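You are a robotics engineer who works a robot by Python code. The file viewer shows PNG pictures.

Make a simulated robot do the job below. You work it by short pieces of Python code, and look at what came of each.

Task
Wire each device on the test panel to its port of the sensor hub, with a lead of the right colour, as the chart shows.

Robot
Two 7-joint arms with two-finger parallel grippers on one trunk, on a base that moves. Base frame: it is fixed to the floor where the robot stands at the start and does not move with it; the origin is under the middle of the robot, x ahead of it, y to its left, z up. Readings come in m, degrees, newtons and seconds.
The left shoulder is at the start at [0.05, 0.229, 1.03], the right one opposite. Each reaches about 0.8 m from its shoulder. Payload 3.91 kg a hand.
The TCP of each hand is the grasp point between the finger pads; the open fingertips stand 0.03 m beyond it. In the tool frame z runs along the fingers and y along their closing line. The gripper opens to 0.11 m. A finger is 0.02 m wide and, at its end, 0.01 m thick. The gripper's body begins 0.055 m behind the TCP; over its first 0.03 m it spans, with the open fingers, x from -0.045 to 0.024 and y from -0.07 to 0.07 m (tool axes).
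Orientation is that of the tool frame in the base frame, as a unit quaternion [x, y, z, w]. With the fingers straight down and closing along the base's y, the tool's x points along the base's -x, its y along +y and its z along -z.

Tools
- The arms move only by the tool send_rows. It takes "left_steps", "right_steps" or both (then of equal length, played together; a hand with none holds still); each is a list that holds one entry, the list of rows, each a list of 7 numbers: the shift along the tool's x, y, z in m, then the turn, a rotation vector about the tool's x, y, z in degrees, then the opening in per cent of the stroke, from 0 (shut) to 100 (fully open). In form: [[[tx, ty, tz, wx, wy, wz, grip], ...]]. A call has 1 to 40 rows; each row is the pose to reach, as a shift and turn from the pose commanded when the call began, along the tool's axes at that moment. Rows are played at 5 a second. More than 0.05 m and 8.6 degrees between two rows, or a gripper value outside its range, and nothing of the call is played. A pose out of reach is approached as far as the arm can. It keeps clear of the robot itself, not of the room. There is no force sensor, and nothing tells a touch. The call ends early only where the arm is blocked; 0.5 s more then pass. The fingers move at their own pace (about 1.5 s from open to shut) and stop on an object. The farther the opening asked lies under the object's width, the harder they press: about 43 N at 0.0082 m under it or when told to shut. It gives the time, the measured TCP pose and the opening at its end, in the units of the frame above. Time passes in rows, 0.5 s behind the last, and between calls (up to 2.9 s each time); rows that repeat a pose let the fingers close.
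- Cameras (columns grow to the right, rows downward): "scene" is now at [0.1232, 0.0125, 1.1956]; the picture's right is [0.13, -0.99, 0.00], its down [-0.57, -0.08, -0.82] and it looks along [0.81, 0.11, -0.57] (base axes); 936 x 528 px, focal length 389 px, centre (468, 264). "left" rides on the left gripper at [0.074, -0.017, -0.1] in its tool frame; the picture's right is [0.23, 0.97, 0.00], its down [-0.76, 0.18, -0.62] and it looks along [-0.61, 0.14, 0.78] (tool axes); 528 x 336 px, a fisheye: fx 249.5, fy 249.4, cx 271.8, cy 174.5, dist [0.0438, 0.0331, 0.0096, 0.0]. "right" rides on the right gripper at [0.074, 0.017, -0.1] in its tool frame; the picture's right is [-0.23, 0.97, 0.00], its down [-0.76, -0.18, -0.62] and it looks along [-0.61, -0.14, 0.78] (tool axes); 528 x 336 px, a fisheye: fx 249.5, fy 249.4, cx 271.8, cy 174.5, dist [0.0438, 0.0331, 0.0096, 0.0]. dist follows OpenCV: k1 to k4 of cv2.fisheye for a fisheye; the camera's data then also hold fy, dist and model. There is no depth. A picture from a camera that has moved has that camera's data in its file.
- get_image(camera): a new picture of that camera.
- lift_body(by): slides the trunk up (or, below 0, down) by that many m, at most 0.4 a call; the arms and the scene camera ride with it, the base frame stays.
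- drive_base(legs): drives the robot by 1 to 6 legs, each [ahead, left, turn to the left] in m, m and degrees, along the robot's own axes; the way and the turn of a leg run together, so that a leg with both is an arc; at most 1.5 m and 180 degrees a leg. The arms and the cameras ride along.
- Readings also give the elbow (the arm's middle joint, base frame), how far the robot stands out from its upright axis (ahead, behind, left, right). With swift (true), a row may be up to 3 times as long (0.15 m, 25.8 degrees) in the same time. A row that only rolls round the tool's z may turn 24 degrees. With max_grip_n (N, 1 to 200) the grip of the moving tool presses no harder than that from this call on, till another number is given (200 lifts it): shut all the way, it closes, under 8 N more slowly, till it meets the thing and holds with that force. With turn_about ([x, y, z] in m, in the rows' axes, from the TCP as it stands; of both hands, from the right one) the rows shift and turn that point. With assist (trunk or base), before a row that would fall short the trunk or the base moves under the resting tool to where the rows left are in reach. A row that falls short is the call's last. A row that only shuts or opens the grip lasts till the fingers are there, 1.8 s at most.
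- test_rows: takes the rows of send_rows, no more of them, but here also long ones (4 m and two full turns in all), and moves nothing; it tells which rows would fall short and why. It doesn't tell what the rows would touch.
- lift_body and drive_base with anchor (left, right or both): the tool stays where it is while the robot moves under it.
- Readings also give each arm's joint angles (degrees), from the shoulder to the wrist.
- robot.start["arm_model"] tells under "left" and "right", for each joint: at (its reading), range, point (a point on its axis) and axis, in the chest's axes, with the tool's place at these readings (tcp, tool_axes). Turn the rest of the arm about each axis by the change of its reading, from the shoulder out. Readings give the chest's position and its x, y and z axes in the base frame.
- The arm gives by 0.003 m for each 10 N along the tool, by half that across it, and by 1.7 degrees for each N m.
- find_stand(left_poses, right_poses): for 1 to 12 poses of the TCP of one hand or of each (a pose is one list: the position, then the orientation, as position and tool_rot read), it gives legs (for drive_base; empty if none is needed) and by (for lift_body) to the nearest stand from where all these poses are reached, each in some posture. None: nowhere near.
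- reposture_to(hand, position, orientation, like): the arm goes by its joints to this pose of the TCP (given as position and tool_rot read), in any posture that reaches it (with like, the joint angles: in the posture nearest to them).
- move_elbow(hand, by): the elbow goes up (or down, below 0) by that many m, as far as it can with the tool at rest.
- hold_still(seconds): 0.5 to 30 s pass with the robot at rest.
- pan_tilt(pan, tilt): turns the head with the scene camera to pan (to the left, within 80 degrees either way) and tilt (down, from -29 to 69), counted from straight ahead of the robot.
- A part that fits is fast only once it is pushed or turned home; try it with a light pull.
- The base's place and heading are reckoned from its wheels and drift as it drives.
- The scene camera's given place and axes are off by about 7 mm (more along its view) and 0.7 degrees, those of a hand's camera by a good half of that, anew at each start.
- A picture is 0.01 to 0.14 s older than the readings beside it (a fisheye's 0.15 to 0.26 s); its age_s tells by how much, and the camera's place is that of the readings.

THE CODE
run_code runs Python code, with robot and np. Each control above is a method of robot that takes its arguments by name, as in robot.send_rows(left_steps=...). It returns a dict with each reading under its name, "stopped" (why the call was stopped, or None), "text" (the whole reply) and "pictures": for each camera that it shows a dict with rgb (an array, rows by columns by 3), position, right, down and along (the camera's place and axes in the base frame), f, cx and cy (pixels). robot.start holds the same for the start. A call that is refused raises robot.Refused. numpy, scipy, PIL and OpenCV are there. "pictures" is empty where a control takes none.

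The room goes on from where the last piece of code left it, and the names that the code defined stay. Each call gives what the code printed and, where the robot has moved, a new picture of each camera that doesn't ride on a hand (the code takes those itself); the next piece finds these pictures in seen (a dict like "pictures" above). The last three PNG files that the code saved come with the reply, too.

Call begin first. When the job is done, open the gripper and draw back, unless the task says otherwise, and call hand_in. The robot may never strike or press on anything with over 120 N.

Request:
begin()

```text
The code runs in /workdir/runs/start0.
t: 0.0
left_position: [0.2491, 0.1449, 1.118]
left_tool_rot: [-0.001, 1.0, -0.002, 0.0]
left_width: 0.1098
left_joint angles: [127.0, 41.2, -69.8, 117.2, 138.8, -111.6, 91.3]
left_elbow: [0.2443, 0.4199, 1.1845]
right_position: [0.3885, -0.1512, 1.0772]
right_tool_rot: [0.001, 1.0, 0.001, 0.0]
right_width: 0.1101
right_joint angles: [111.8, 36.9, -72.7, 100.5, -65.0, 115.2, -107.9]
right_elbow: [0.2873, -0.3988, 1.1317]
trunk travel left (down, up): [-0.25, 0.253]
robot x, y, heading: [0.0033, -0.0023, 0.1]
stands out: [0.433, 0.295, 0.486, 0.468]
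chest position: [-0.0001, -0.0, 1.0299]
chest axes: [[1.0, 0.0, 0.0], [0.0, 1.0, 0.0], [0.0, 0.0, 1.0]]
head pan, tilt: [7.6, 34.9]
at 0 s; pictures: scene
```

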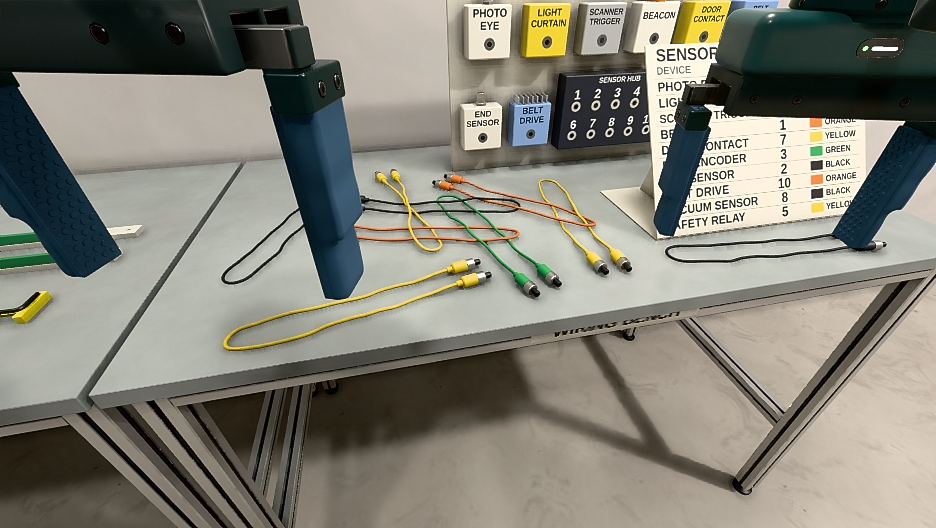

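```python
import json, time
from PIL import Image
for k,v in robot.start.items():
    if k!='pictures': print(k, v)
for k,p in robot.start['pictures'].items():
    print(k,{a:b for a,b in p.items() if a!='rgb'})
for c in ['left','right']:
    r=robot.get_image(camera=c)
    print(r.keys())
    p=r['pictures'][c]
    print({a:b for a,b in p.items() if a!='rgb'})
    Image.fromarray(p['rgb']).save(c+'.png')
```

```text
stopped None
text t: 0.0
left_position: [0.2491, 0.1449, 1.118]
left_tool_rot: [-0.001, 1.0, -0.002, 0.0]
left_width: 0.1098
left_joint angles: [127.0, 41.2, -69.8, 117.2, 138.8, -111.6, 91.3]
left_elbow: [0.2443, 0.4199, 1.1845]
right_position: [0.3885, -0.1512, 1.0772]
right_tool_rot: [0.001, 1.0, 0.001, 0.0]
right_width: 0.1101
right_joint angles: [111.8, 36.9, -72.7, 100.5, -65.0, 115.2, -107.9]
right_elbow: [0.2873, -0.3988, 1.1317]
trunk travel left (down, up): [-0.25, 0.253]
robot x, y, heading: [0.0033, -0.0023, 0.1]
stands out: [0.433, 0.295, 0.486, 0.468]
chest position: [-0.0001, -0.0, 1.0299]
chest axes: [[1.0, 0.0, 0.0], [0.0, 1.0, 0.0], [0.0, 0.0, 1.0]]
head pan, tilt: [7.6, 34.9]
t 0.0
left_position [0.2491, 0.1449, 1.118]
left_tool_rot [-0.001, 1.0, -0.002, 0.0]
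left_width 0.1098
left_joint angles [127.0, 41.2, -69.8, 117.2, 138.8, -111.6, 91.3]
left_elbow [0.2443, 0.4199, 1.1845]
right_position [0.3885, -0.1512, 1.0772]
right_tool_rot [0.001, 1.0, 0.001, 0.0]
right_width 0.1101
right_joint angles [111.8, 36.9, -72.7, 100.5, -65.0, 115.2, -107.9]
right_elbow [0.2873, -0.3988, 1.1317]
trunk travel left (down, up) [-0.25, 0.253]
robot x, y, heading [0.0033, -0.0023, 0.1]
stands out [0.433, 0.295, 0.486, 0.468]
chest position [-0.0001, -0.0, 1.0299]
chest axes [[1.0, 0.0, 0.0], [0.0, 1.0, 0.0], [0.0, 0.0, 1.0]]
head pan, tilt [7.6, 34.9]
arm_model {'left': {'at': [126.98, 41.22, -69.75, 117.18, 138.75, -111.64, 91.31], 'range': [[-66.0, 170.0], [-23.0, 147.0], [-147.0, 147.0], [2.0, 144.0], [-164.0, 164.0], [-115.0, 115.0], [-172.0, 172.0]], 'point': [[0.05, 0.1646, 0.0], [0.05, 0.229, 0.0], [0.1059, 0.2903, 0.0421], [0.242, 0.4191, 0.1532], [0.2533, 0.3353, 0.2027], [0.2492, 0.1458, 0.2782], [0.2492, 0.1457, 0.2232]], 'axis': [[0.0, -1.0, 0.0], [-0.6015, 0.0, 0.7988], [-0.6009, -0.6589, -0.4525], [0.7465, -0.2604, -0.6123], [0.0204, 0.9288, -0.37], [-0.9998, 0.0219, -0.0003], [-0.0003, 0.0014, 1.0]], 'slides': [False, False, False, False, False, False, False], 'tcp': [0.2492, 0.1455, 0.0882], 'tool_axes': [[-1.0, -0.001, -0.0003], [-0.001, 1.0, -0.0014], [0.0003, -0.0014, -1.0]]}, 'right': {'at': [111.84, 36.92, -72.75, 100.53, -65.03, 115.16, -107.9], 'range': [[-66.0, 170.0], [-23.0, 147.0], [-147.0, 147.0], [2.0, 144.0], [-164.0, 164.0], [-115.0, 115.0], [-172.0, 172.0]], 'point': [[0.05, -0.1646, 0.0], [0.05, -0.229, 0.0], [0.119, -0.2849, 0.0277], [0.2885, -0.3999, 0.102], [0.3315, -0.3263, 0.1505], [0.3885, -0.1508, 0.2374], [0.3885, -0.1508, 0.1824]], 'axis': [[0.0, -1.0, 0.0], [0.372, 0.0, -0.9282], [0.7422, -0.6006, 0.2974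], [-0.5206, -0.2371, 0.8202], [0.2794, 0.8604, 0.4261], [-0.9512, 0.3087, 0.0003], [0.0, 0.0011, -1.0]], 'slides': [False, False, False, False, False, False, False], 'tcp': [0.3885, -0.1506, 0.0474], 'tool_axes': [[-1.0, 0.0015, 0.0], [0.0015, 1.0, 0.0011], [0.0, 0.0011, -1.0]]}}
scene {'position': array([0.1232, 0.0125, 1.1956]), 'right': array([ 0.1319, -0.9913,  0.    ]), 'down': array([-0.5678, -0.0756, -0.8197]), 'along': array([ 0.8125,  0.1082, -0.5728]), 'f': 389.2, 'cx': 468.0, 'cy': 264.0, 'age_s': 0.082}
right {'position': array([ 0.3147, -0.1341,  1.1771]), 'right': array([0.2297, 0.9733, 0.0014]), 'down': array([ 0.7614, -0.1806,  0.6225]), 'along': array([ 0.6062, -0.1419, -0.7826]), 'f': 249.5, 'cx': 271.8, 'cy': 174.5, 'fy': 249.4, 'dist': array([0.0438, 0.0331, 0.0096, 0.    ]), 'model': 'fisheye', 'age_s': 0.228}
left {'position': array([0.1752, 0.1287, 1.2174]), 'right': array([-2.275e-01,  9.738e-01, -9.000e-04]), 'down': array([0.7613, 0.1784, 0.6234]), 'along': array([ 0.6073,  0.1411, -0.7819]), 'f': 249.5, 'cx': 271.8, 'cy': 174.5, 'fy': 249.4, 'dist': array([0.0438, 0.0331, 0.0096, 0.    ]), 'model': 'fisheye', 'age_s': 0.213}
dict_keys(['stopped', 'text', 'taken', 'pictures'])
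{'position': array([0.1752, 0.1287, 1.2174]), 'right': array([-2.275e-01,  9.738e-01, -9.000e-04]), 'down': array([0.7613, 0.1784, 0.6234]), 'along': array([ 0.6073,  0.1411, -0.7819]), 'f': 249.5, 'cx': 271.8, 'cy': 174.5, 'fy': 249.4, 'dist': array([0.0438, 0.0331, 0.0096, 0.    ]), 'model': 'fisheye', 'age_s': 0.213}
dict_keys(['stopped', 'text', 'taken', 'pictures'])
{'position': array([ 0.3147, -0.1341,  1.1771]), 'right': array([0.2297, 0.9733, 0.0014]), 'down': array([ 0.7614, -0.1806,  0.6225]), 'along': array([ 0.6062, -0.1419, -0.7826]), 'f': 249.5, 'cx': 271.8, 'cy': 174.5, 'fy': 249.4, 'dist': array([0.0438, 0.0331, 0.0096, 0.    ]), 'model': 'fisheye', 'age_s': 0.228}
at 0 s; pictures: left.png, right.png
```

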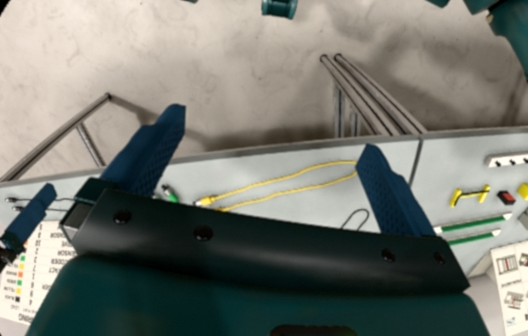

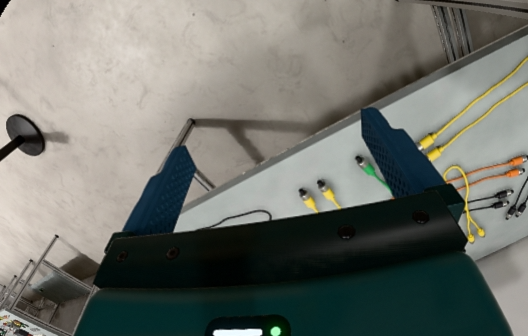

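```python
import cv2
from scipy.spatial.transform import Rotation as Rot, Slerp
np.set_printoptions(precision=4, suppress=True, linewidth=160)
S={'last':robot.start}
GR={'left':100.,'right':100.}
def upd(r):
    if 'left_position' in r: S['last']=r
    return r
def pose(h):
    r=S['last']; return np.array(r[h+'_position'],float), Rot.from_quat(r[h+'_tool_rot'])
def brief(r=None):
    r=r or S['last']
    print('t',r['t'],'stopped',r['stopped'])
    for h in ['left','right']:
        print(' ',h,r[h+'_position'],r[h+'_tool_rot'],'w',r[h+'_width'],'q',r[h+'_joint angles'])
    print('  base',r['robot x, y, heading'],'chest',r['chest position'],'head',r['head pan, tilt'])
def mkrows(h,wps,step=0.04,astep=7.5,p0=None,R0=None):
    # wps: list of (p,R,grip)
    if p0 is None: p0,R0=pose(h)
    rows=[]; pc,Rc=p0,R0
    for p,R,g in wps:
        p=np.array(p,float)
        d=np.linalg.norm(p-pc); a=np.degrees((Rc.inv()*R).magnitude())
        n=max(1,int(np.ceil(d/step)),int(np.ceil(a/astep)))
        rv=(Rc.inv()*R).as_rotvec()
        for i in range(1,n+1):
            f=i/n
            pi=pc+(p-pc)*f; Ri=Rc*Rot.from_rotvec(rv*f)
            rows.append([*map(float,R0.inv().apply(pi-p0)),*map(float,(R0.inv()*Ri).as_rotvec(degrees=True)),float(g)])
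        pc,Rc=p,R
    return rows
def move(h,p=None,R=None,g=None,step=0.04,astep=7.5,hold=0,**kw):
    p0,R0=pose(h)
    if p is None: p=p0
    if R is None: R=R0
    if g is not None: GR[h]=g
    rows=mkrows(h,[(p,R,GR[h])],step,astep)
    rows+= [rows[-1]]*hold
    r=upd(robot.send_rows(**{h+'_steps':[rows]},**kw))
    if r['stopped']: print('STOPPED',r['stopped'])
    return r
def snap(c,name=None,scale=1):
    p=robot.get_image(camera=c)['pictures'][c]
    if name:
        im=Image.fromarray(p['rgb'])
        if scale!=1: im=im.resize((int(im.width*scale),int(im.height*scale)),Image.LANCZOS)
        im.save(name)
    return p
def crop(p,box,name,scale=3):
    im=Image.fromarray(p['rgb'] if isinstance(p,dict) else p).crop(box)
    im=im.resize((int(im.width*scale),int(im.height*scale)),Image.BICUBIC); im.save(name)
Rdown=Rot.from_quat([0,1,0,0])
r=robot.test_rows(left_steps=[mkrows('left',[([0.2,0.42,1.10],Rdown,100)])],right_steps=None) if False else None
print(robot.test_rows(left_steps=[mkrows('left',[([0.22,0.42,1.08],Rdown,100)])])['text'])
print(robot.test_rows(right_steps=[mkrows('right',[([0.22,-0.42,1.08],Rdown,100)])])['text'])
```

```text
left hand would fall short: row 4, 5, 6, 7 (row 4: joint 1, 6 at its end (1 is at the shoulder); short by 0.004 m and 0.0 degrees; another posture of the arm reaches the last pose; with assist the robot looks for a place from which the rows are in reach)
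right hand would fall short: row 6, 7, 8 (row 6: joint 1, 6 at its end (1 is at the shoulder); short by 0.021 m and 0.0 degrees; another posture of the arm reaches the last pose; with assist the robot looks for a place from which the rows are in reach)
at 0 s; pictures: scene
```

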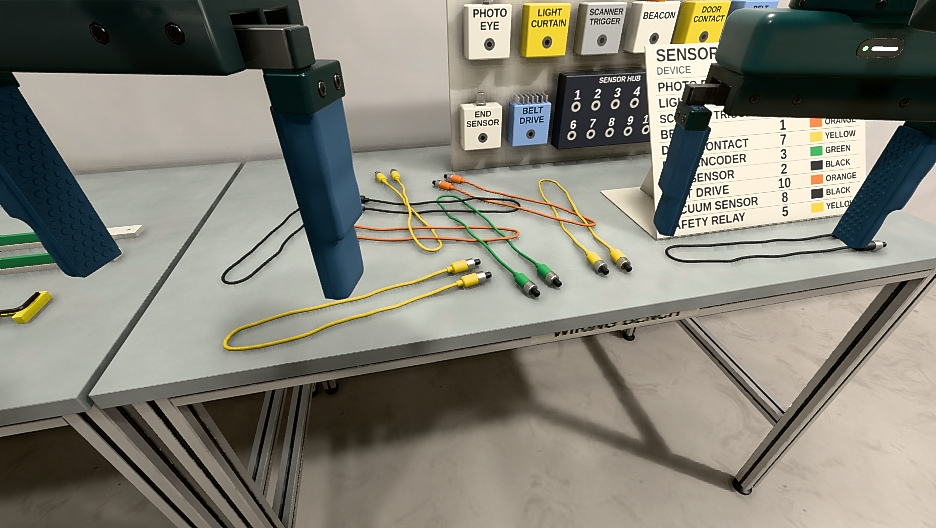

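```python
AM=robot.start['arm_model']
def fk(h,q,full=False):
    m=AM[h]; R=np.eye(3); t=np.zeros(3); pts=[]; axs=[]
    for i in range(7):
        a=np.array(m['axis'][i]); a=a/np.linalg.norm(a); p=np.array(m['point'][i])
        pts.append(R@p+t); axs.append(R@a)
        Ri=Rot.from_rotvec(a*np.radians(q[i]-m['at'][i])).as_matrix()
        t=R@(p-Ri@p)+t; R=R@Ri
    P=R@np.array(m['tcp'])+t; M=R@np.array(m['tool_axes']).T
    if full: return P,M,np.array(pts),np.array(axs)
    return P,M
def ik(h,p,R,q0,iters=100,margin=3):
    rng=np.array(AM[h]['range']); q=np.array(q0,float); Rm=R.as_matrix()
    for it in range(iters):
        P,M,pts,axs=fk(h,q,True)
        e=np.r_[p-P,0.3*Rot.from_matrix(Rm@M.T).as_rotvec()]
        if np.linalg.norm(e)<3e-4: return q,True
        J=np.vstack([np.cross(axs,P-pts).T,0.3*axs.T])
        dq=J.T@np.linalg.solve(J@J.T+1e-3*np.eye(6),e)
        dq=np.degrees(dq); m=np.abs(dq).max()
        if m>15: dq*=15/m
        q=np.clip(q+dq,rng[:,0]+margin,rng[:,1]-margin)
    return q,False
for h,s in [('left',1),('right',-1)]:
  for p in [[0.25,0.42,0.98],[0.3,0.42,1.0],[0.32,0.40,0.97]]:
    p=np.array(p)*[1,s,1]
    print(h,p,robot.test_rows(**{h+'_steps':[mkrows(h,[(p,Rdown,100)])]})['text'])
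```

```text
left [0.25 0.42 0.98] left hand would fall short: row 6, 7, 8 (row 6: joint 1, 6 at its end (1 is at the shoulder); short by 0.015 m and 0.0 degrees; another posture of the arm reaches the last pose; with assist the robot looks for a place from which the rows are in reach)
left [0.3  0.42 1.  ] left hand would fall short: row 8 (row 8: joint 1, 6 at its end (1 is at the shoulder); short by 0.039 m and 0.0 degrees; another posture of the arm reaches the last pose; with assist the robot looks for a place from which the rows are in reach)
left [0.32 0.4  0.97] every row is in reach
right [ 0.25 -0.42  0.98] right hand would fall short: row 7, 8 (row 7: joint 6 at its end (1 is at the shoulder); short by 0.024 m and 0.0 degrees; another posture of the arm reaches the last pose; with assist the robot looks for a place from which the rows are in reach)
right [ 0.3  -0.42  1.  ] right hand would fall short: row 8 (row 8: joint 1, 6 at its end (1 is at the shoulder); short by 0.016 m and 0.0 degrees; another posture of the arm reaches the last pose; with assist the robot looks for a place from which the rows are in reach)
right [ 0.32 -0.4   0.97] every row is in reach
at 0 s; pictures: scene
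```

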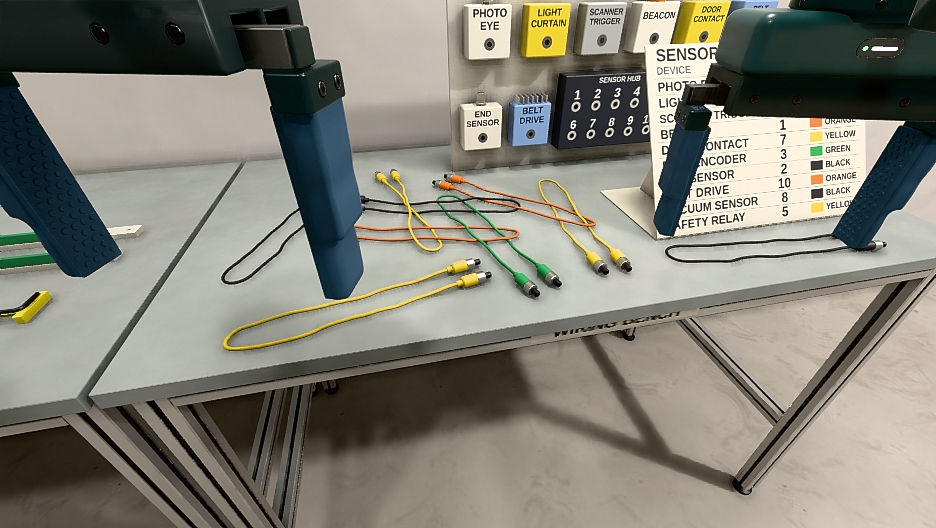

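```python
move('left',[0.32,0.40,0.97],Rdown); move('right',[0.32,-0.40,0.97],Rdown)
upd(robot.pan_tilt(pan=-5,tilt=20)); brief()
P1=snap('scene','a.png',2)
```

```text
t 5.2 stopped None
  left [0.3204, 0.4007, 0.9714] [0.0, 1.0, -0.002, 0.0] w 0.1098 q [107.6, 87.5, -81.3, 118.5, 104.0, -112.4, 33.9]
  right [0.321, -0.4013, 0.9708] [0.001, 1.0, 0.001, 0.0] w 0.1101 q [113.6, 87.5, -87.5, 118.3, -75.9, 112.2, -146.2]
  base [0.0033, -0.0023, 0.1] chest [-0.0004, -0.0002, 1.0295] head [-4.9, 20.1]
at 5 s; pictures: scene, a.png
```

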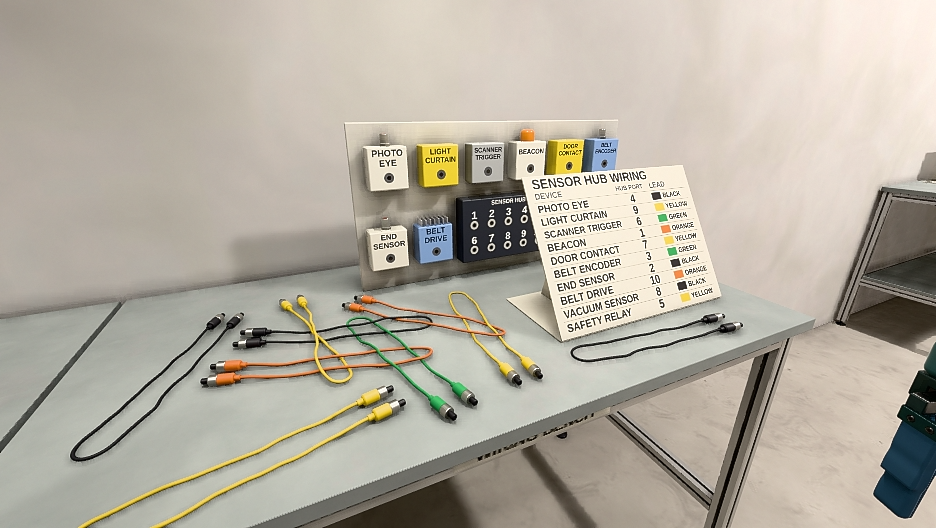

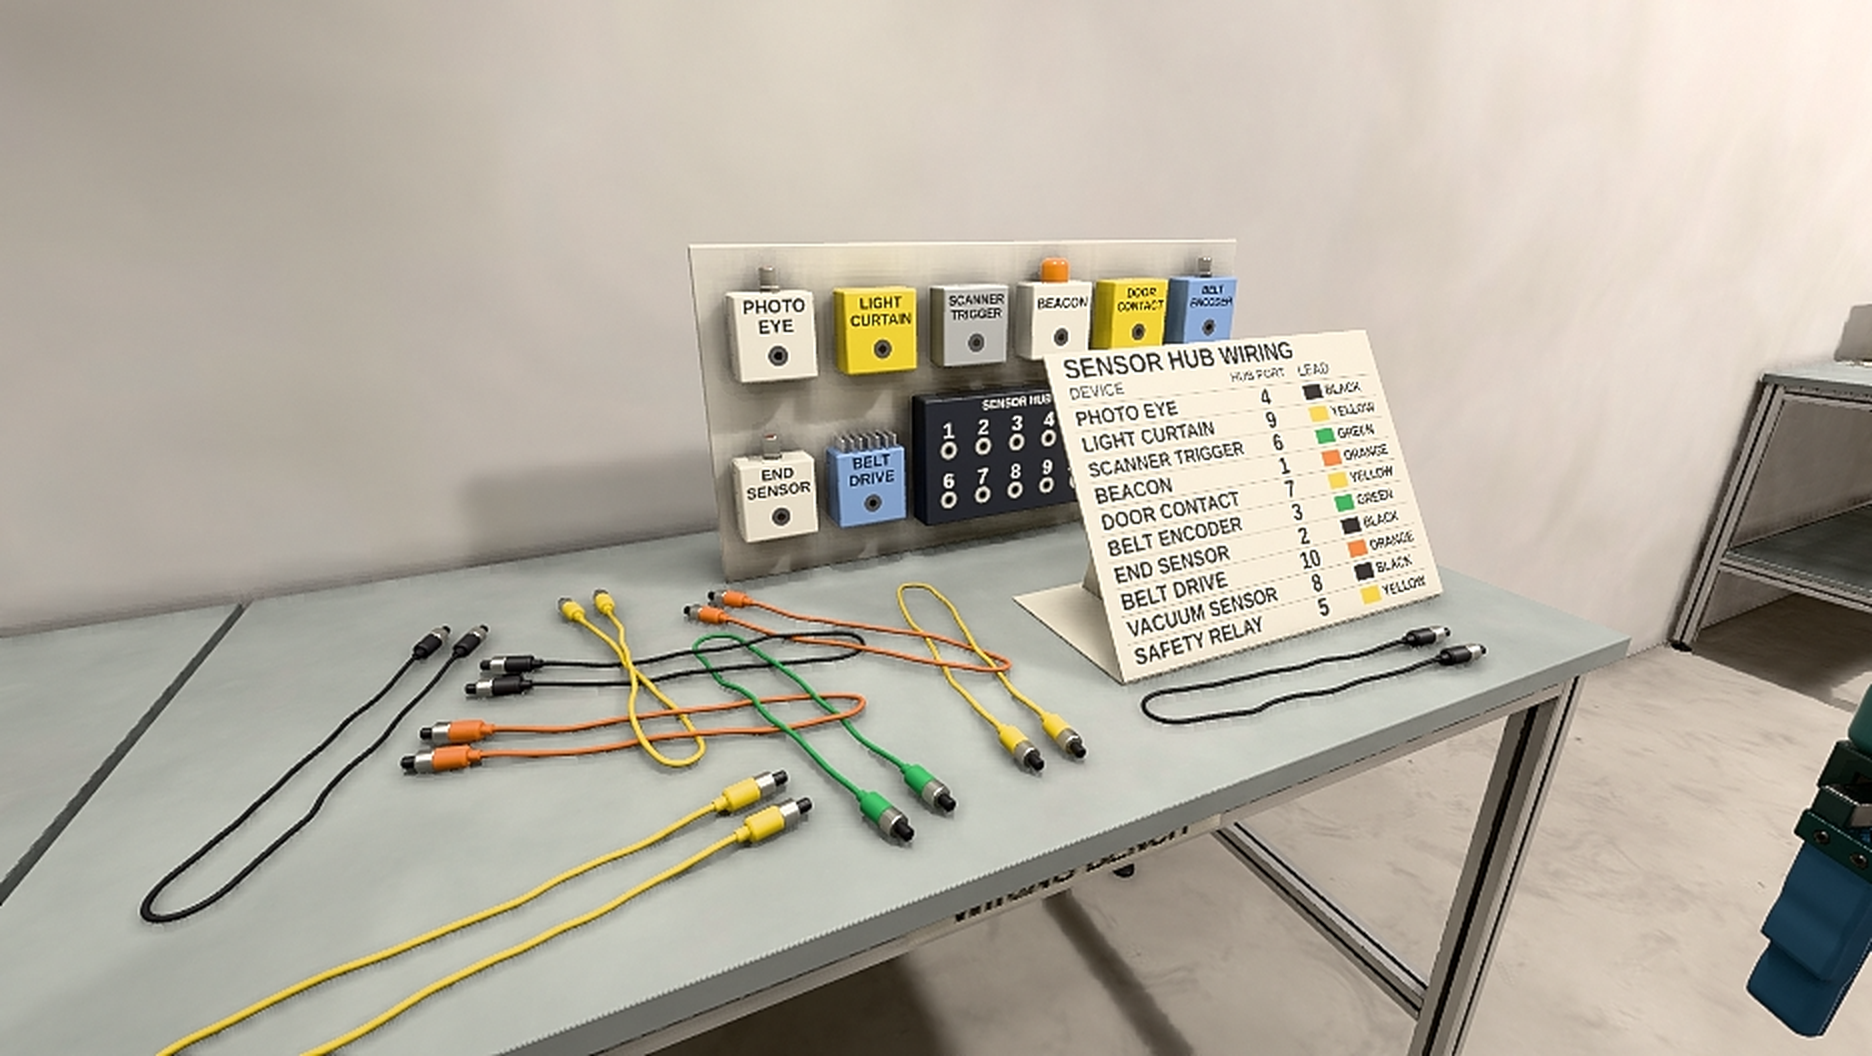

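```python
crop(P1,(510,155,730,350),'chart.png',5)
upd(robot.lift_body(by=0.24)); upd(robot.pan_tilt(pan=-5,tilt=35)); brief()
P2=snap('scene','a.png',2)
```

```text
t 9.6 stopped None
  left [0.3216, 0.4008, 1.2122] [-0.001, 1.0, -0.002, 0.0] w 0.1098 q [109.8, 87.3, -83.2, 118.3, 104.2, -112.7, 33.9]
  right [0.3214, -0.4012, 1.2119] [0.001, 1.0, 0.001, 0.0] w 0.1101 q [113.5, 87.3, -86.9, 118.3, -75.7, 112.6, -146.1]
  base [0.0033, -0.0023, 0.1] chest [-0.0003, 0.0004, 1.2667] head [-4.9, 34.9]
at 10 s; pictures: scene, chart.png, a.png
```

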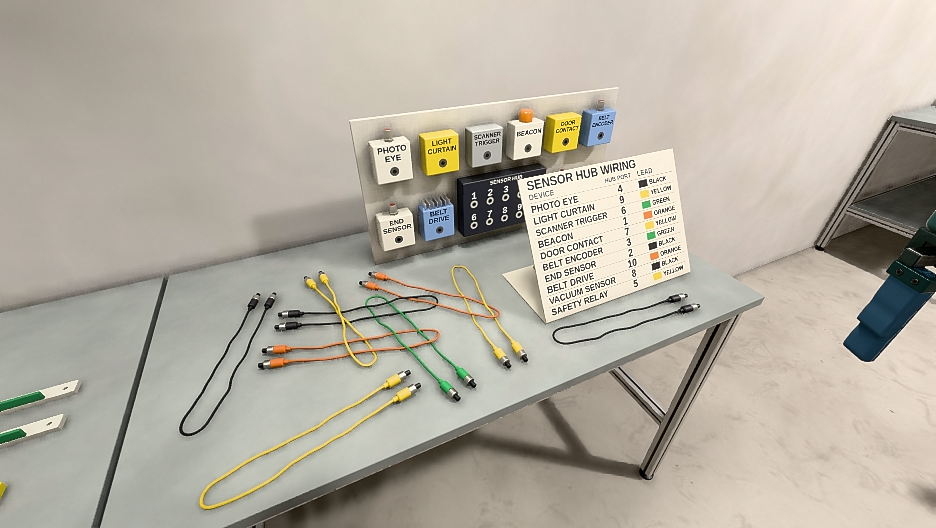

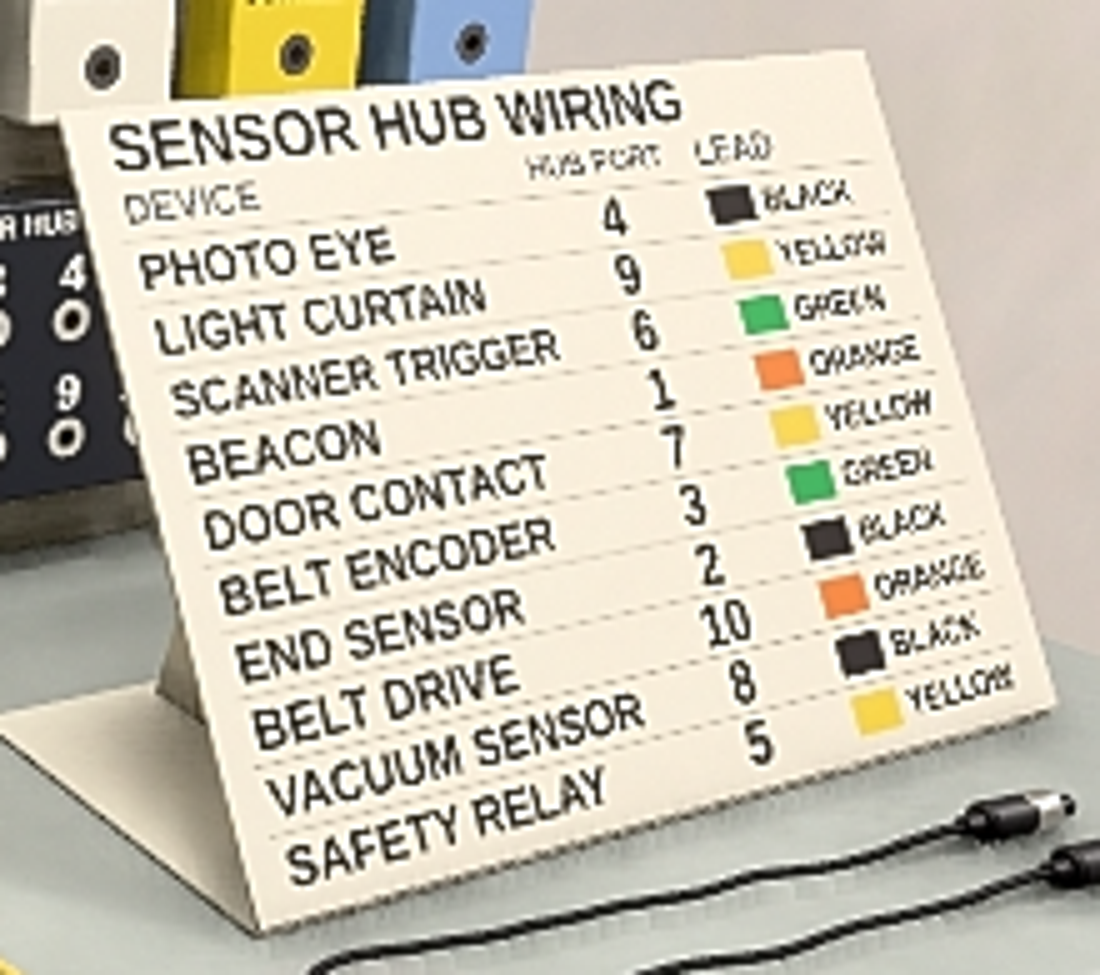

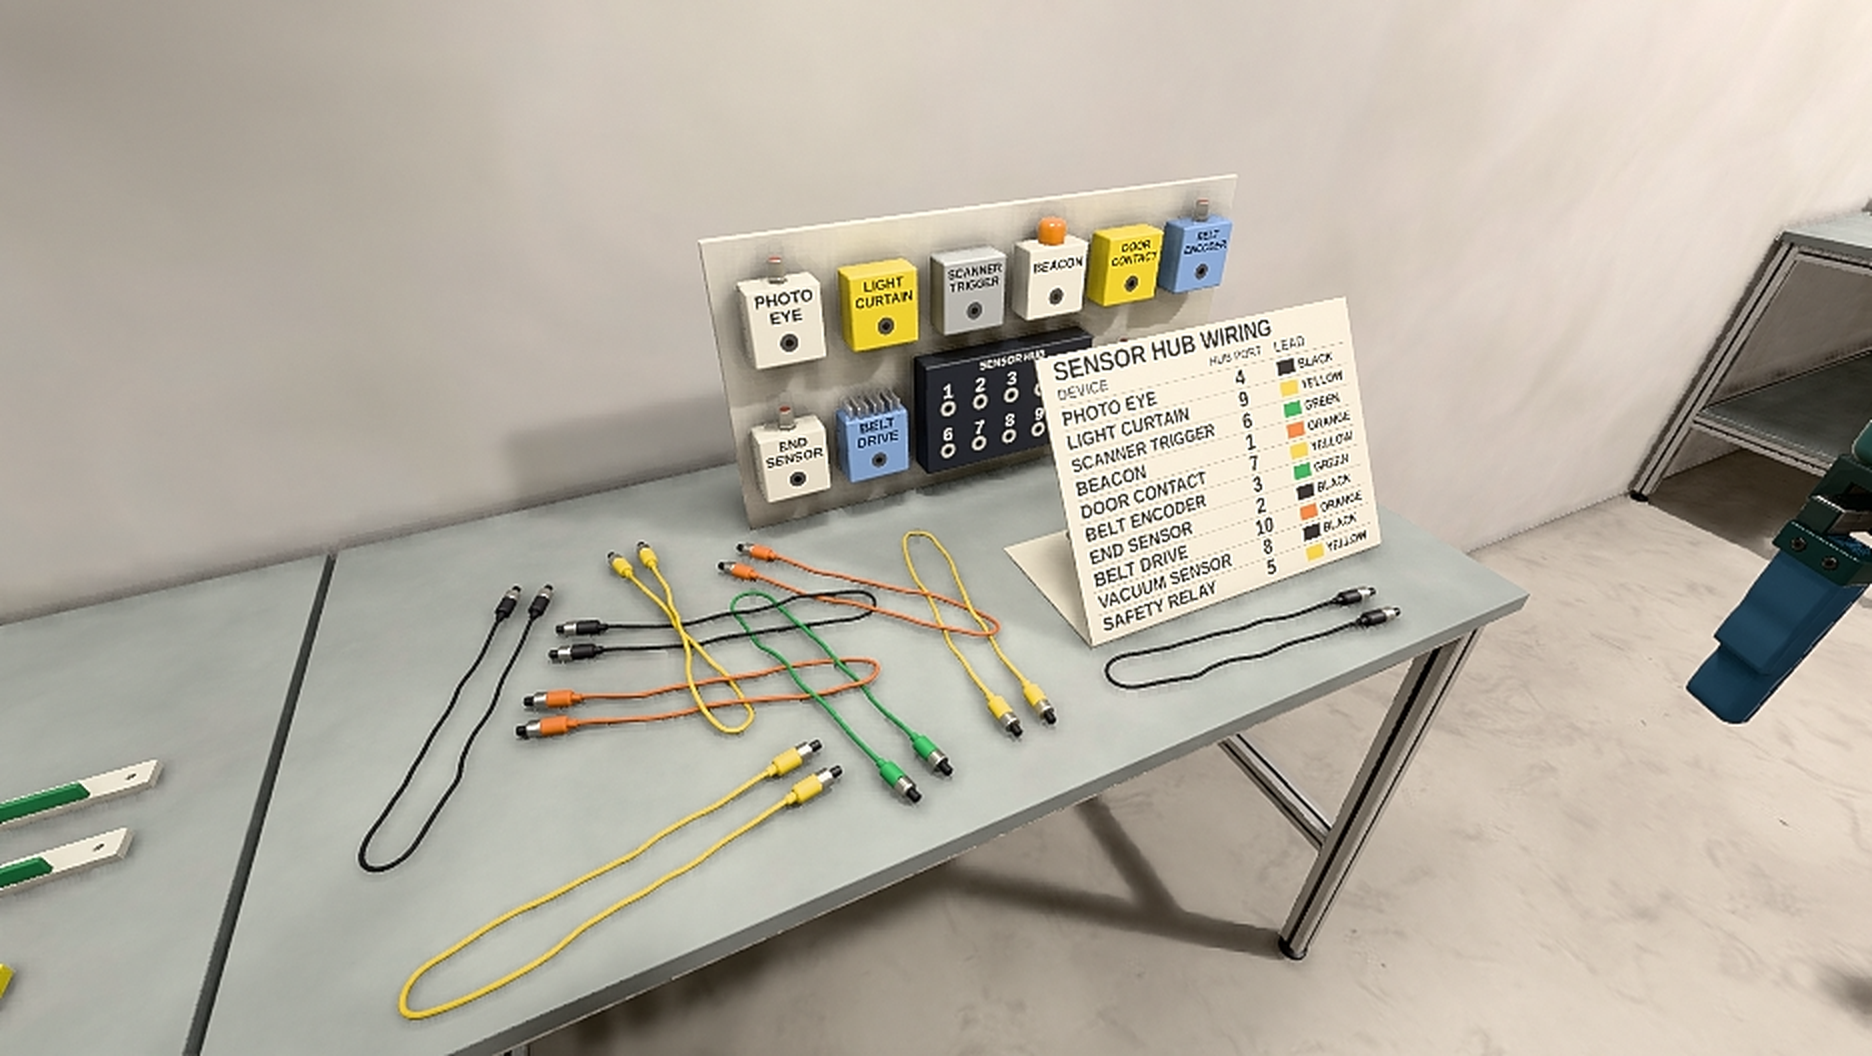

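```python
def ray(c,uv):
    u,v=uv
    if c.get('model')=='fisheye':
        x=(u-c['cx'])/c['f']; y=(v-c['cy'])/c['fy']; td=np.hypot(x,y); th=td; k=c['dist']
        for _ in range(10):
            th-= (th*(1+k[0]*th**2+k[1]*th**4+k[2]*th**6)-td)/(1+3*k[0]*th**2+5*k[1]*th**4+7*k[2]*th**6)
        s=np.sin(th)/td if td>1e-9 else 1
        d=np.array([x*s,y*s,np.cos(th)])
    else:
        d=np.array([(u-c['cx'])/c['f'],(v-c['cy'])/c['f'],1.])
    d=d[0]*c['right']+d[1]*c['down']+d[2]*c['along']
    return c['position'],d/np.linalg.norm(d)
def proj(c,P):
    P=np.asarray(P,float); d=P-c['position']
    x,y,z=d@c['right'],d@c['down'],d@c['along']
    if c.get('model')=='fisheye':
        r=np.hypot(x,y); th=np.arctan2(r,z); k=c['dist']
        td=th*(1+k[0]*th**2+k[1]*th**4+k[2]*th**6); s=td/np.maximum(r,1e-12)
        return np.stack([c['cx']+c['f']*x*s,c['cy']+c['fy']*y*s],-1)
    return np.stack([c['cx']+c['f']*x/z,c['cy']+c['f']*y/z],-1)
def tri(obs):
    A=np.zeros((3,3)); b=np.zeros(3)
    for c,uv in obs:
        o,d=ray(c,uv); M=np.eye(3)-np.outer(d,d); A+=M; b+=M@o
    X=np.linalg.solve(A,b)
    return X,[float(np.round(np.linalg.norm(proj(c,X)-uv),2)) for c,uv in obs]
def onz(c,uv,z):
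    o,d=ray(c,uv); return o+d*(z-o[2])/d[2]
pts={'tblFR':((1630,640),(1528,596)),'tblBL':((247,601),(334,552)),'panTL':((689,245),(699,241)),'panTR':((1236,239),(1237,175)),'panBL':((726,582),(750,528)),
'photo':((778,355),(789,343)),'light':((882,349),(885,326)),'enc':((1208,327),(1201,271)),'end':((781,517),(797,479)),'drive':((872,503),(879,460)),
'h1':((948,450),(948,409)),'h6':((949,500),(947,451)),'h9':((1046,484),(1038,429)),
'chTL':((1043,354),(1034,356)),'chTR':((1366,330),(1346,297)),'chBL':((1124,683),(1092,645)),'chBR':((1443,594),(1381,545)),'chBack':((1013,598),(1004,548)),
'ytip':((808,804),(839,771)),'gtip':((908,834),(915,797))}
for k,(a,b) in pts.items():
    print(k,*tri([(P1,np.array(a)/2),(P2,np.array(b)/2)]))
```

```text
tblFR [ 0.7557 -0.7528  0.851 ] [0.82, 0.64]
tblBL [0.9571 0.6685 0.8564] [0.72, 0.58]
panTL [0.9558 0.1615 1.2189] [0.18, 0.14]
panTR [ 1.1953 -0.5007  1.2259] [0.19, 0.22]
panBL [0.9713 0.1617 0.8528] [0.23, 0.18]
photo [0.939  0.0812 1.1145] [0.2, 0.16]
light [ 0.9831 -0.0243  1.1138] [0.04, 0.03]
enc [ 1.1404 -0.4525  1.1178] [0.06, 0.1]
end [0.9456 0.0907 0.9392] [0.17, 0.12]
drive [ 0.9794 -0.0094  0.9413] [0.36, 0.3]
h1 [ 1.0078 -0.0993  0.9944] [0.28, 0.23]
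h6 [ 1.0115 -0.1     0.932 ] [0.21, 0.22]
h9 [ 1.0561 -0.2284  0.9352] [0.1, 0.07]
chTL [ 0.8608 -0.1724  1.1229] [0.19, 0.21]
chTR [ 0.993  -0.5731  1.128 ] [0.43, 0.43]
chBL [ 0.7208 -0.2286  0.8502] [0.21, 0.19]
chBR [ 0.8561 -0.629   0.8593] [0.3, 0.26]
chBack [ 0.8991 -0.1607  0.8531] [0.12, 0.08]
ytip [0.5741 0.0405 0.8577] [0.68, 0.5]
gtip [ 0.5456 -0.0262  0.852 ] [0.15, 0.09]
at 10 s; pictures: none, as the robot has not moved
```

```python
ims=[]
for pan,tilt in [(-75,45),(75,45),(0,69),(-45,69)]:
    upd(robot.pan_tilt(pan=pan,tilt=tilt)); ims.append(snap('scene')['rgb'])
Image.fromarray(np.vstack([np.hstack(ims[:2]),np.hstack(ims[2:])])).save('a.png')
print(S['last']['text'])
```

```text
t: 17.6
left_position: [0.3216, 0.4009, 1.2124]
left_tool_rot: [-0.001, 1.0, -0.002, 0.0]
left_width: 0.1098
left_joint angles: [109.8, 87.3, -83.2, 118.2, 104.2, -112.7, 33.9]
left_elbow: [0.08, 0.5389, 1.2823]
right_position: [0.3213, -0.4013, 1.2121]
right_tool_rot: [0.001, 1.0, 0.001, 0.0]
right_width: 0.1101
right_joint angles: [113.5, 87.3, -86.9, 118.2, -75.6, 112.6, -146.1]
right_elbow: [0.0774, -0.539, 1.2829]
trunk travel left (down, up): [-0.49, 0.013]
robot x, y, heading: [0.0033, -0.0023, 0.1]
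stands out: [0.368, 0.295, 0.599, 0.598]
chest position: [-0.0003, 0.0004, 1.2667]
chest axes: [[1.0, 0.0, 0.0], [0.0, 1.0, 0.0], [0.0, 0.0, 1.0]]
head pan, tilt: [-45.0, 68.7]
at 18 s; pictures: scene, a.png
```

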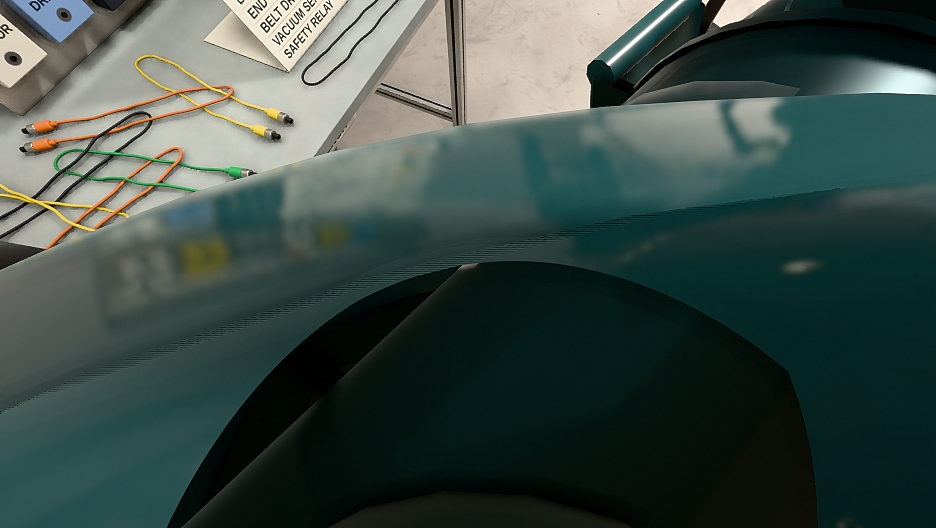

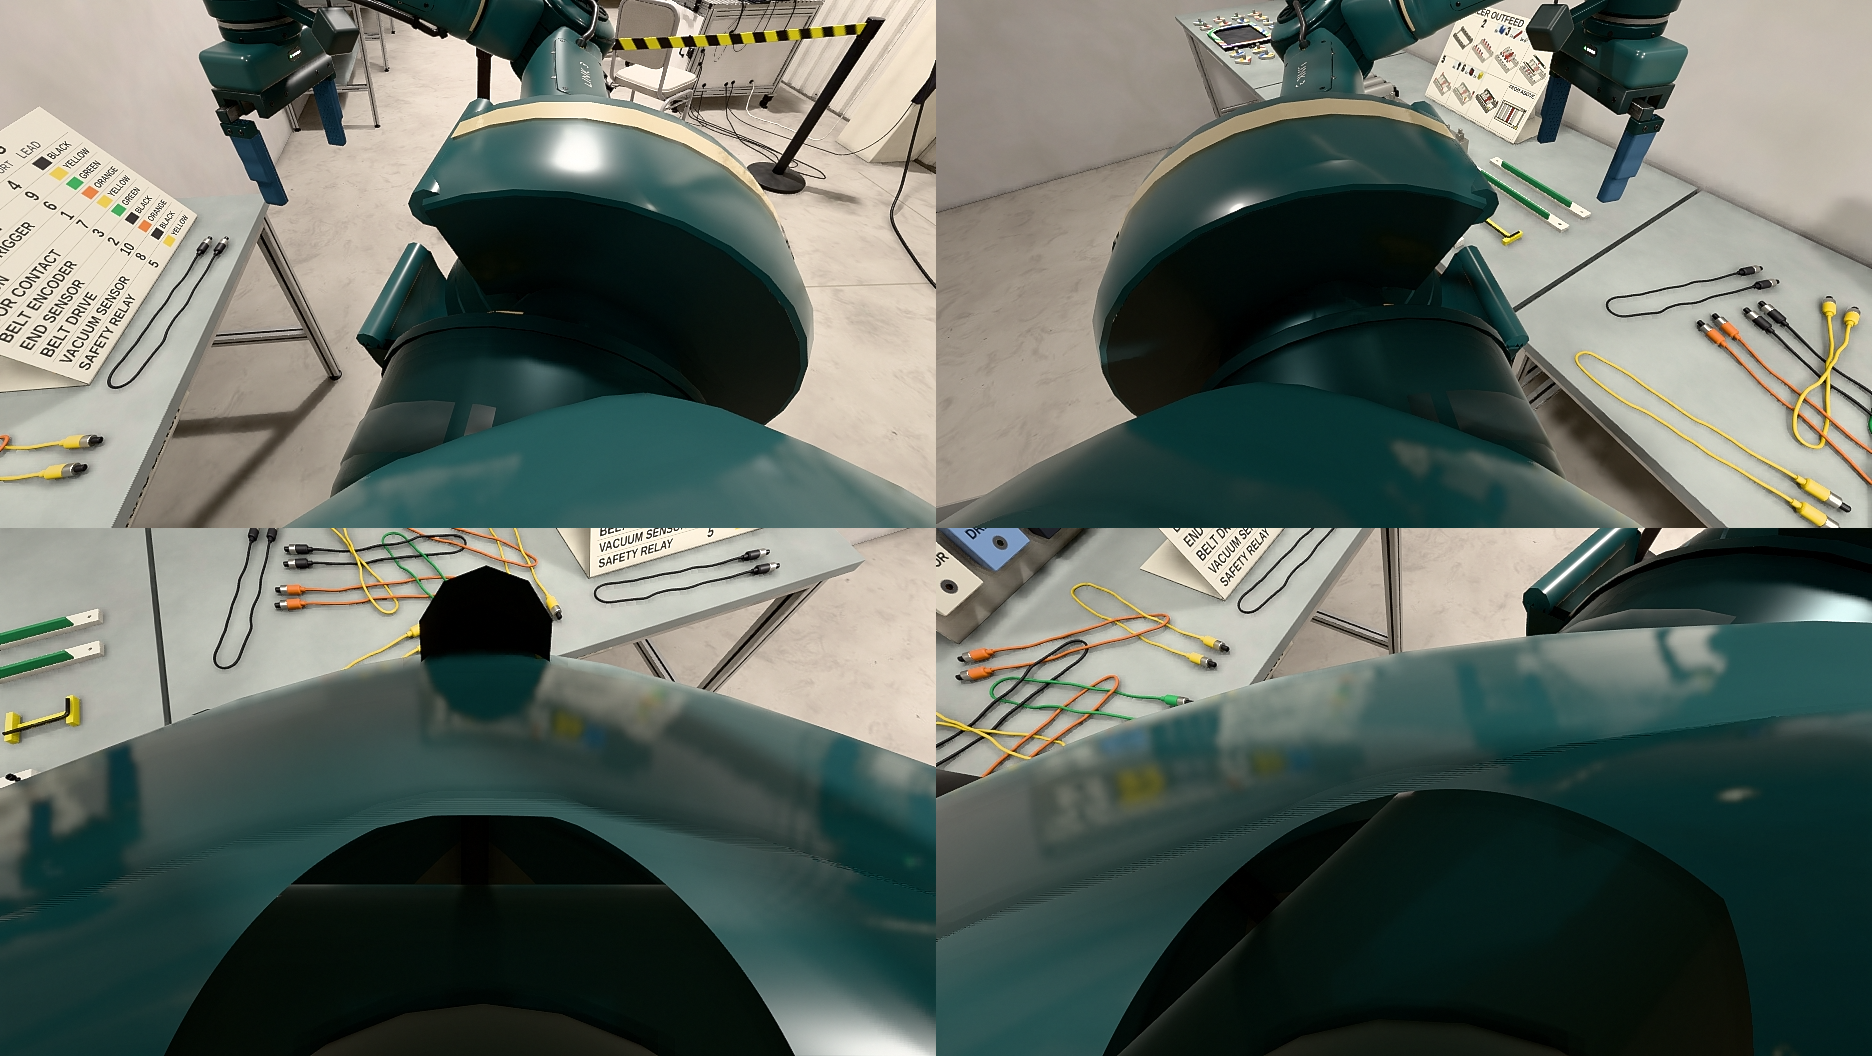

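```python
upd(robot.drive_base(legs=[[0,0,19.8],[0.08,0.05,0]])); upd(robot.pan_tilt(pan=-38,tilt=32)); brief()
P3=snap('scene','a.png',2)
print(S['last']['stands out'])
```

```text
t 21.5 stopped None
  left [0.2219, 0.559, 1.2112] [-0.175, 0.985, 0.0, -0.001] w 0.1098 q [109.8, 87.3, -83.2, 118.2, 104.2, -112.7, 33.9]
  right [0.4945, -0.193, 1.2116] [-0.174, 0.985, 0.001, -0.001] w 0.1101 q [113.5, 87.3, -86.9, 118.2, -75.6, 112.6, -146.1]
  base [0.0585, 0.0749, 20.0] chest [0.0574, 0.0744, 1.267] head [-37.9, 32.0]
[0.368, 0.295, 0.599, 0.598]
at 22 s; pictures: scene, a.png
```

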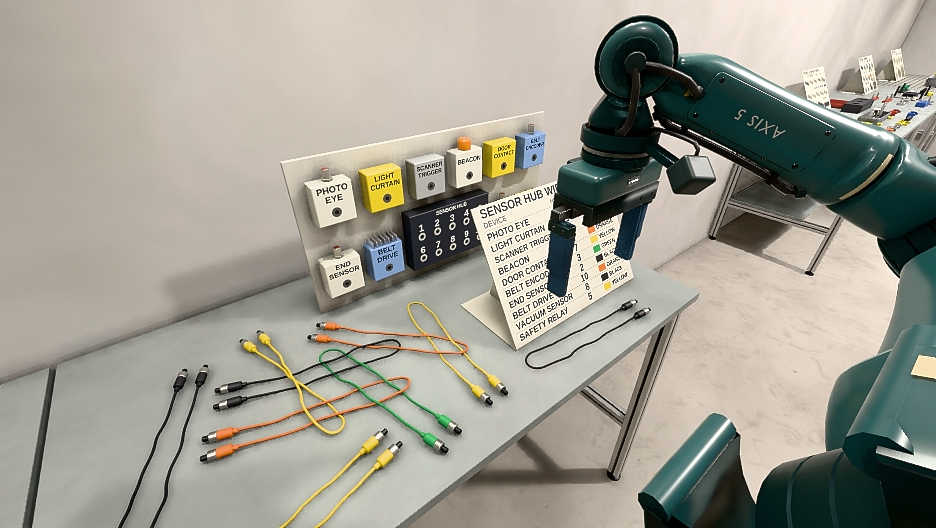

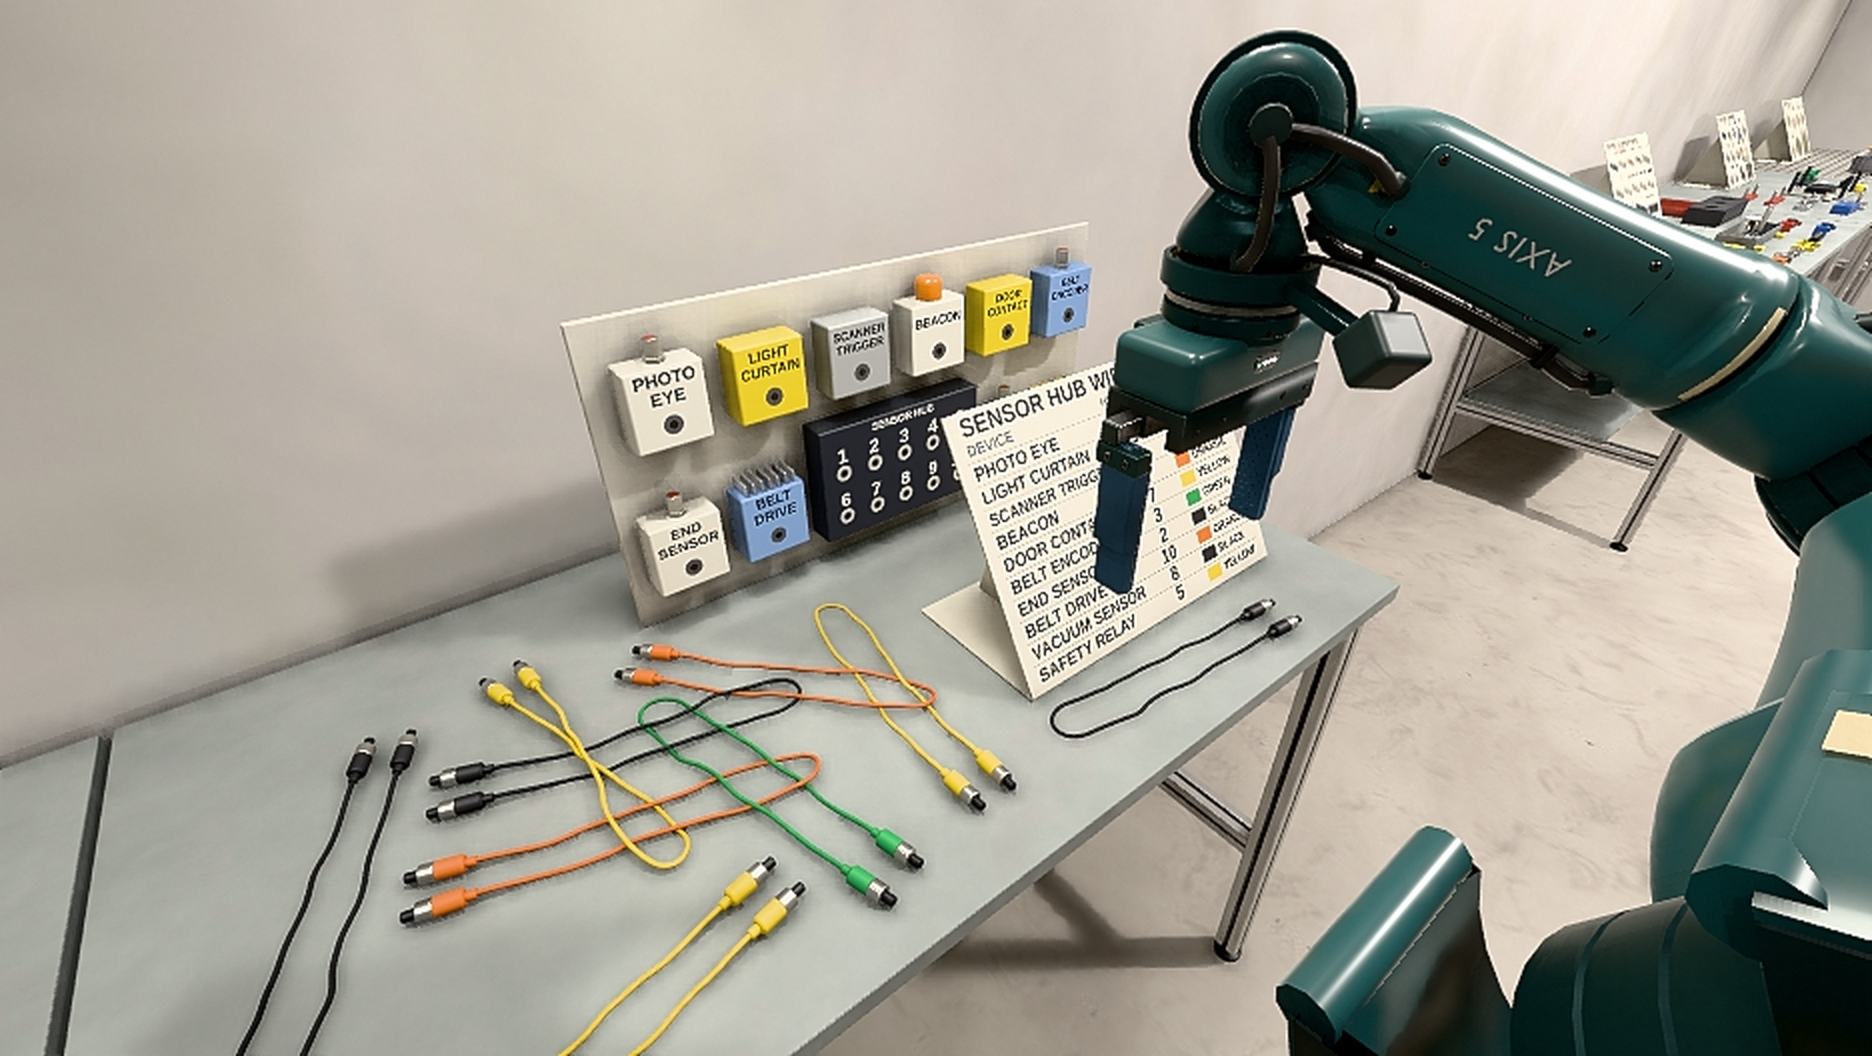

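```python
HB=19.9; RB=Rot.from_euler('z',HB,degrees=True); RBi=RB.inv()
def pose(h):
    r=S['last']; return RBi.apply(np.array(r[h+'_position'],float)), RBi*Rot.from_quat(r[h+'_tool_rot'])
def toB(c):
    c=dict(c)
    for k in ['position','right','down','along']: c[k]=RBi.apply(np.array(c[k],float))
    return c
def base():
    x,y,a=S['last']['robot x, y, heading']; p=RBi.apply([x,y,0]); return np.array([p[0],p[1],a-HB])
def chest():
    r=S['last']; return RBi.apply(r['chest position']), RBi*Rot.from_matrix(np.array(r['chest axes']).T)
def snap(c,name=None,scale=1):
    p=toB(robot.get_image(camera=c)['pictures'][c]); p['cam']=c
    if c!='scene': p['tcp'],p['R']=pose(c); p['w']=S['last'][c+'_width']
    p['base']=base(); p['head']=S['last']['head pan, tilt']; p['chest']=chest()
    if name:
        a=p['rgb'] if c=='scene' else p['rgb']
        im=Image.fromarray(a)
        if scale!=1: im=im.resize((int(im.width*scale),int(im.height*scale)),Image.BICUBIC)
        im.save(name)
    return p
def TR(yaw=0,tilt=0,roll=0):
    # yaw: heading of the fingers' lean (bench frame), tilt from straight down; roll about the horizontal heading
    return Rot.from_euler('z',yaw,degrees=True)*Rot.from_euler('x',roll,degrees=True)*Rot.from_euler('y',-tilt,degrees=True)*Rdown
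def brief():
    r=S['last']
    print('t',r['t'],'stopped',r['stopped'],'base',base(),'chest z',r['chest position'][2],'head',r['head pan, tilt'])
    for h in ['left','right']:
        p,R=pose(h); e=(R*Rdown.inv()).as_euler('ZXY',degrees=True)
        print(' ',h,p,'yaw,tilt,roll',np.round([e[0],-e[2],e[1]],1),'w',r[h+'_width'],'q',r[h+'_joint angles'])
def goto(u,v,a=0):
    b=base(); d=Rot.from_euler('z',-b[2],degrees=True).apply([u-b[0],v-b[1],0])
    legs=[[float(d[0]),float(d[1]),0.]]
    if abs(a-b[2])>0.7: legs.append([0.,0.,float(a-b[2])])
    r=upd(robot.drive_base(legs=legs))
    if r['stopped']: print('STOPPED',r['stopped'])
    return r
t0=time.time()
goto(0.08,-0.45); upd(robot.pan_tilt(pan=0,tilt=32)); brief()
P4=snap('scene')
print(time.time()-t0)
for p in [[0.62,-0.68,1.30],[0.66,-0.68,1.28]]:
  for tl in [0,20]:
    print(robot.test_rows(right_steps=[mkrows('right',[(p,TR(0,tl),100)])])['text'])
```

```text
t 27.7 stopped None base [ 0.0757 -0.4521  0.5   ] chest z 1.2671 head [-0.1, 32.0]
  left [ 0.3953 -0.0476  1.2121] yaw,tilt,roll [ 0.5 -0.  -0.1] w 0.1098 q [109.8, 87.3, -83.2, 118.2, 104.2, -112.7, 33.9]
  right [ 0.3992 -0.8491  1.2128] yaw,tilt,roll [ 0.2 -0.1  0.1] w 0.1101 q [113.5, 87.3, -86.9, 118.2, -75.6, 112.6, -146.1]
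3.254617929458618
every row is in reach
every row is in reach
every row is in reach
every row is in reach
at 28 s; pictures: scene
```

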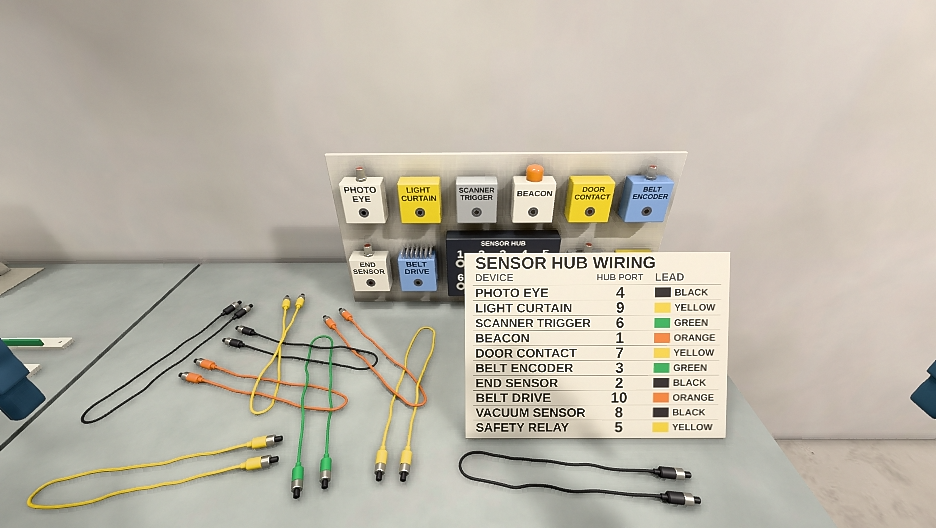

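```python
R=TR(-70,0)
print(robot.test_rows(left_steps=[mkrows('left',[([0.40,-0.05,1.20],R,100)])])['text'])
move('left',[0.40,-0.05,1.20],TR(-90,25)); brief()
L=snap('left','a.png',2)
```

```text
every row is in reach
t 30.8 stopped None base [ 0.0757 -0.4521  0.5   ] chest z 1.2671 head [-0.1, 32.0]
  left [ 0.3991 -0.0514  1.1995] yaw,tilt,roll [-90.3  24.8   0.1] w 0.1098 q [102.9, 93.7, -82.4, 109.3, 120.6, -101.1, -67.4]
  right [ 0.3991 -0.8491  1.2128] yaw,tilt,roll [ 0.2 -0.1  0.1] w 0.1101 q [113.5, 87.3, -86.9, 118.2, -75.6, 112.6, -146.1]
at 31 s; pictures: scene, a.png
```

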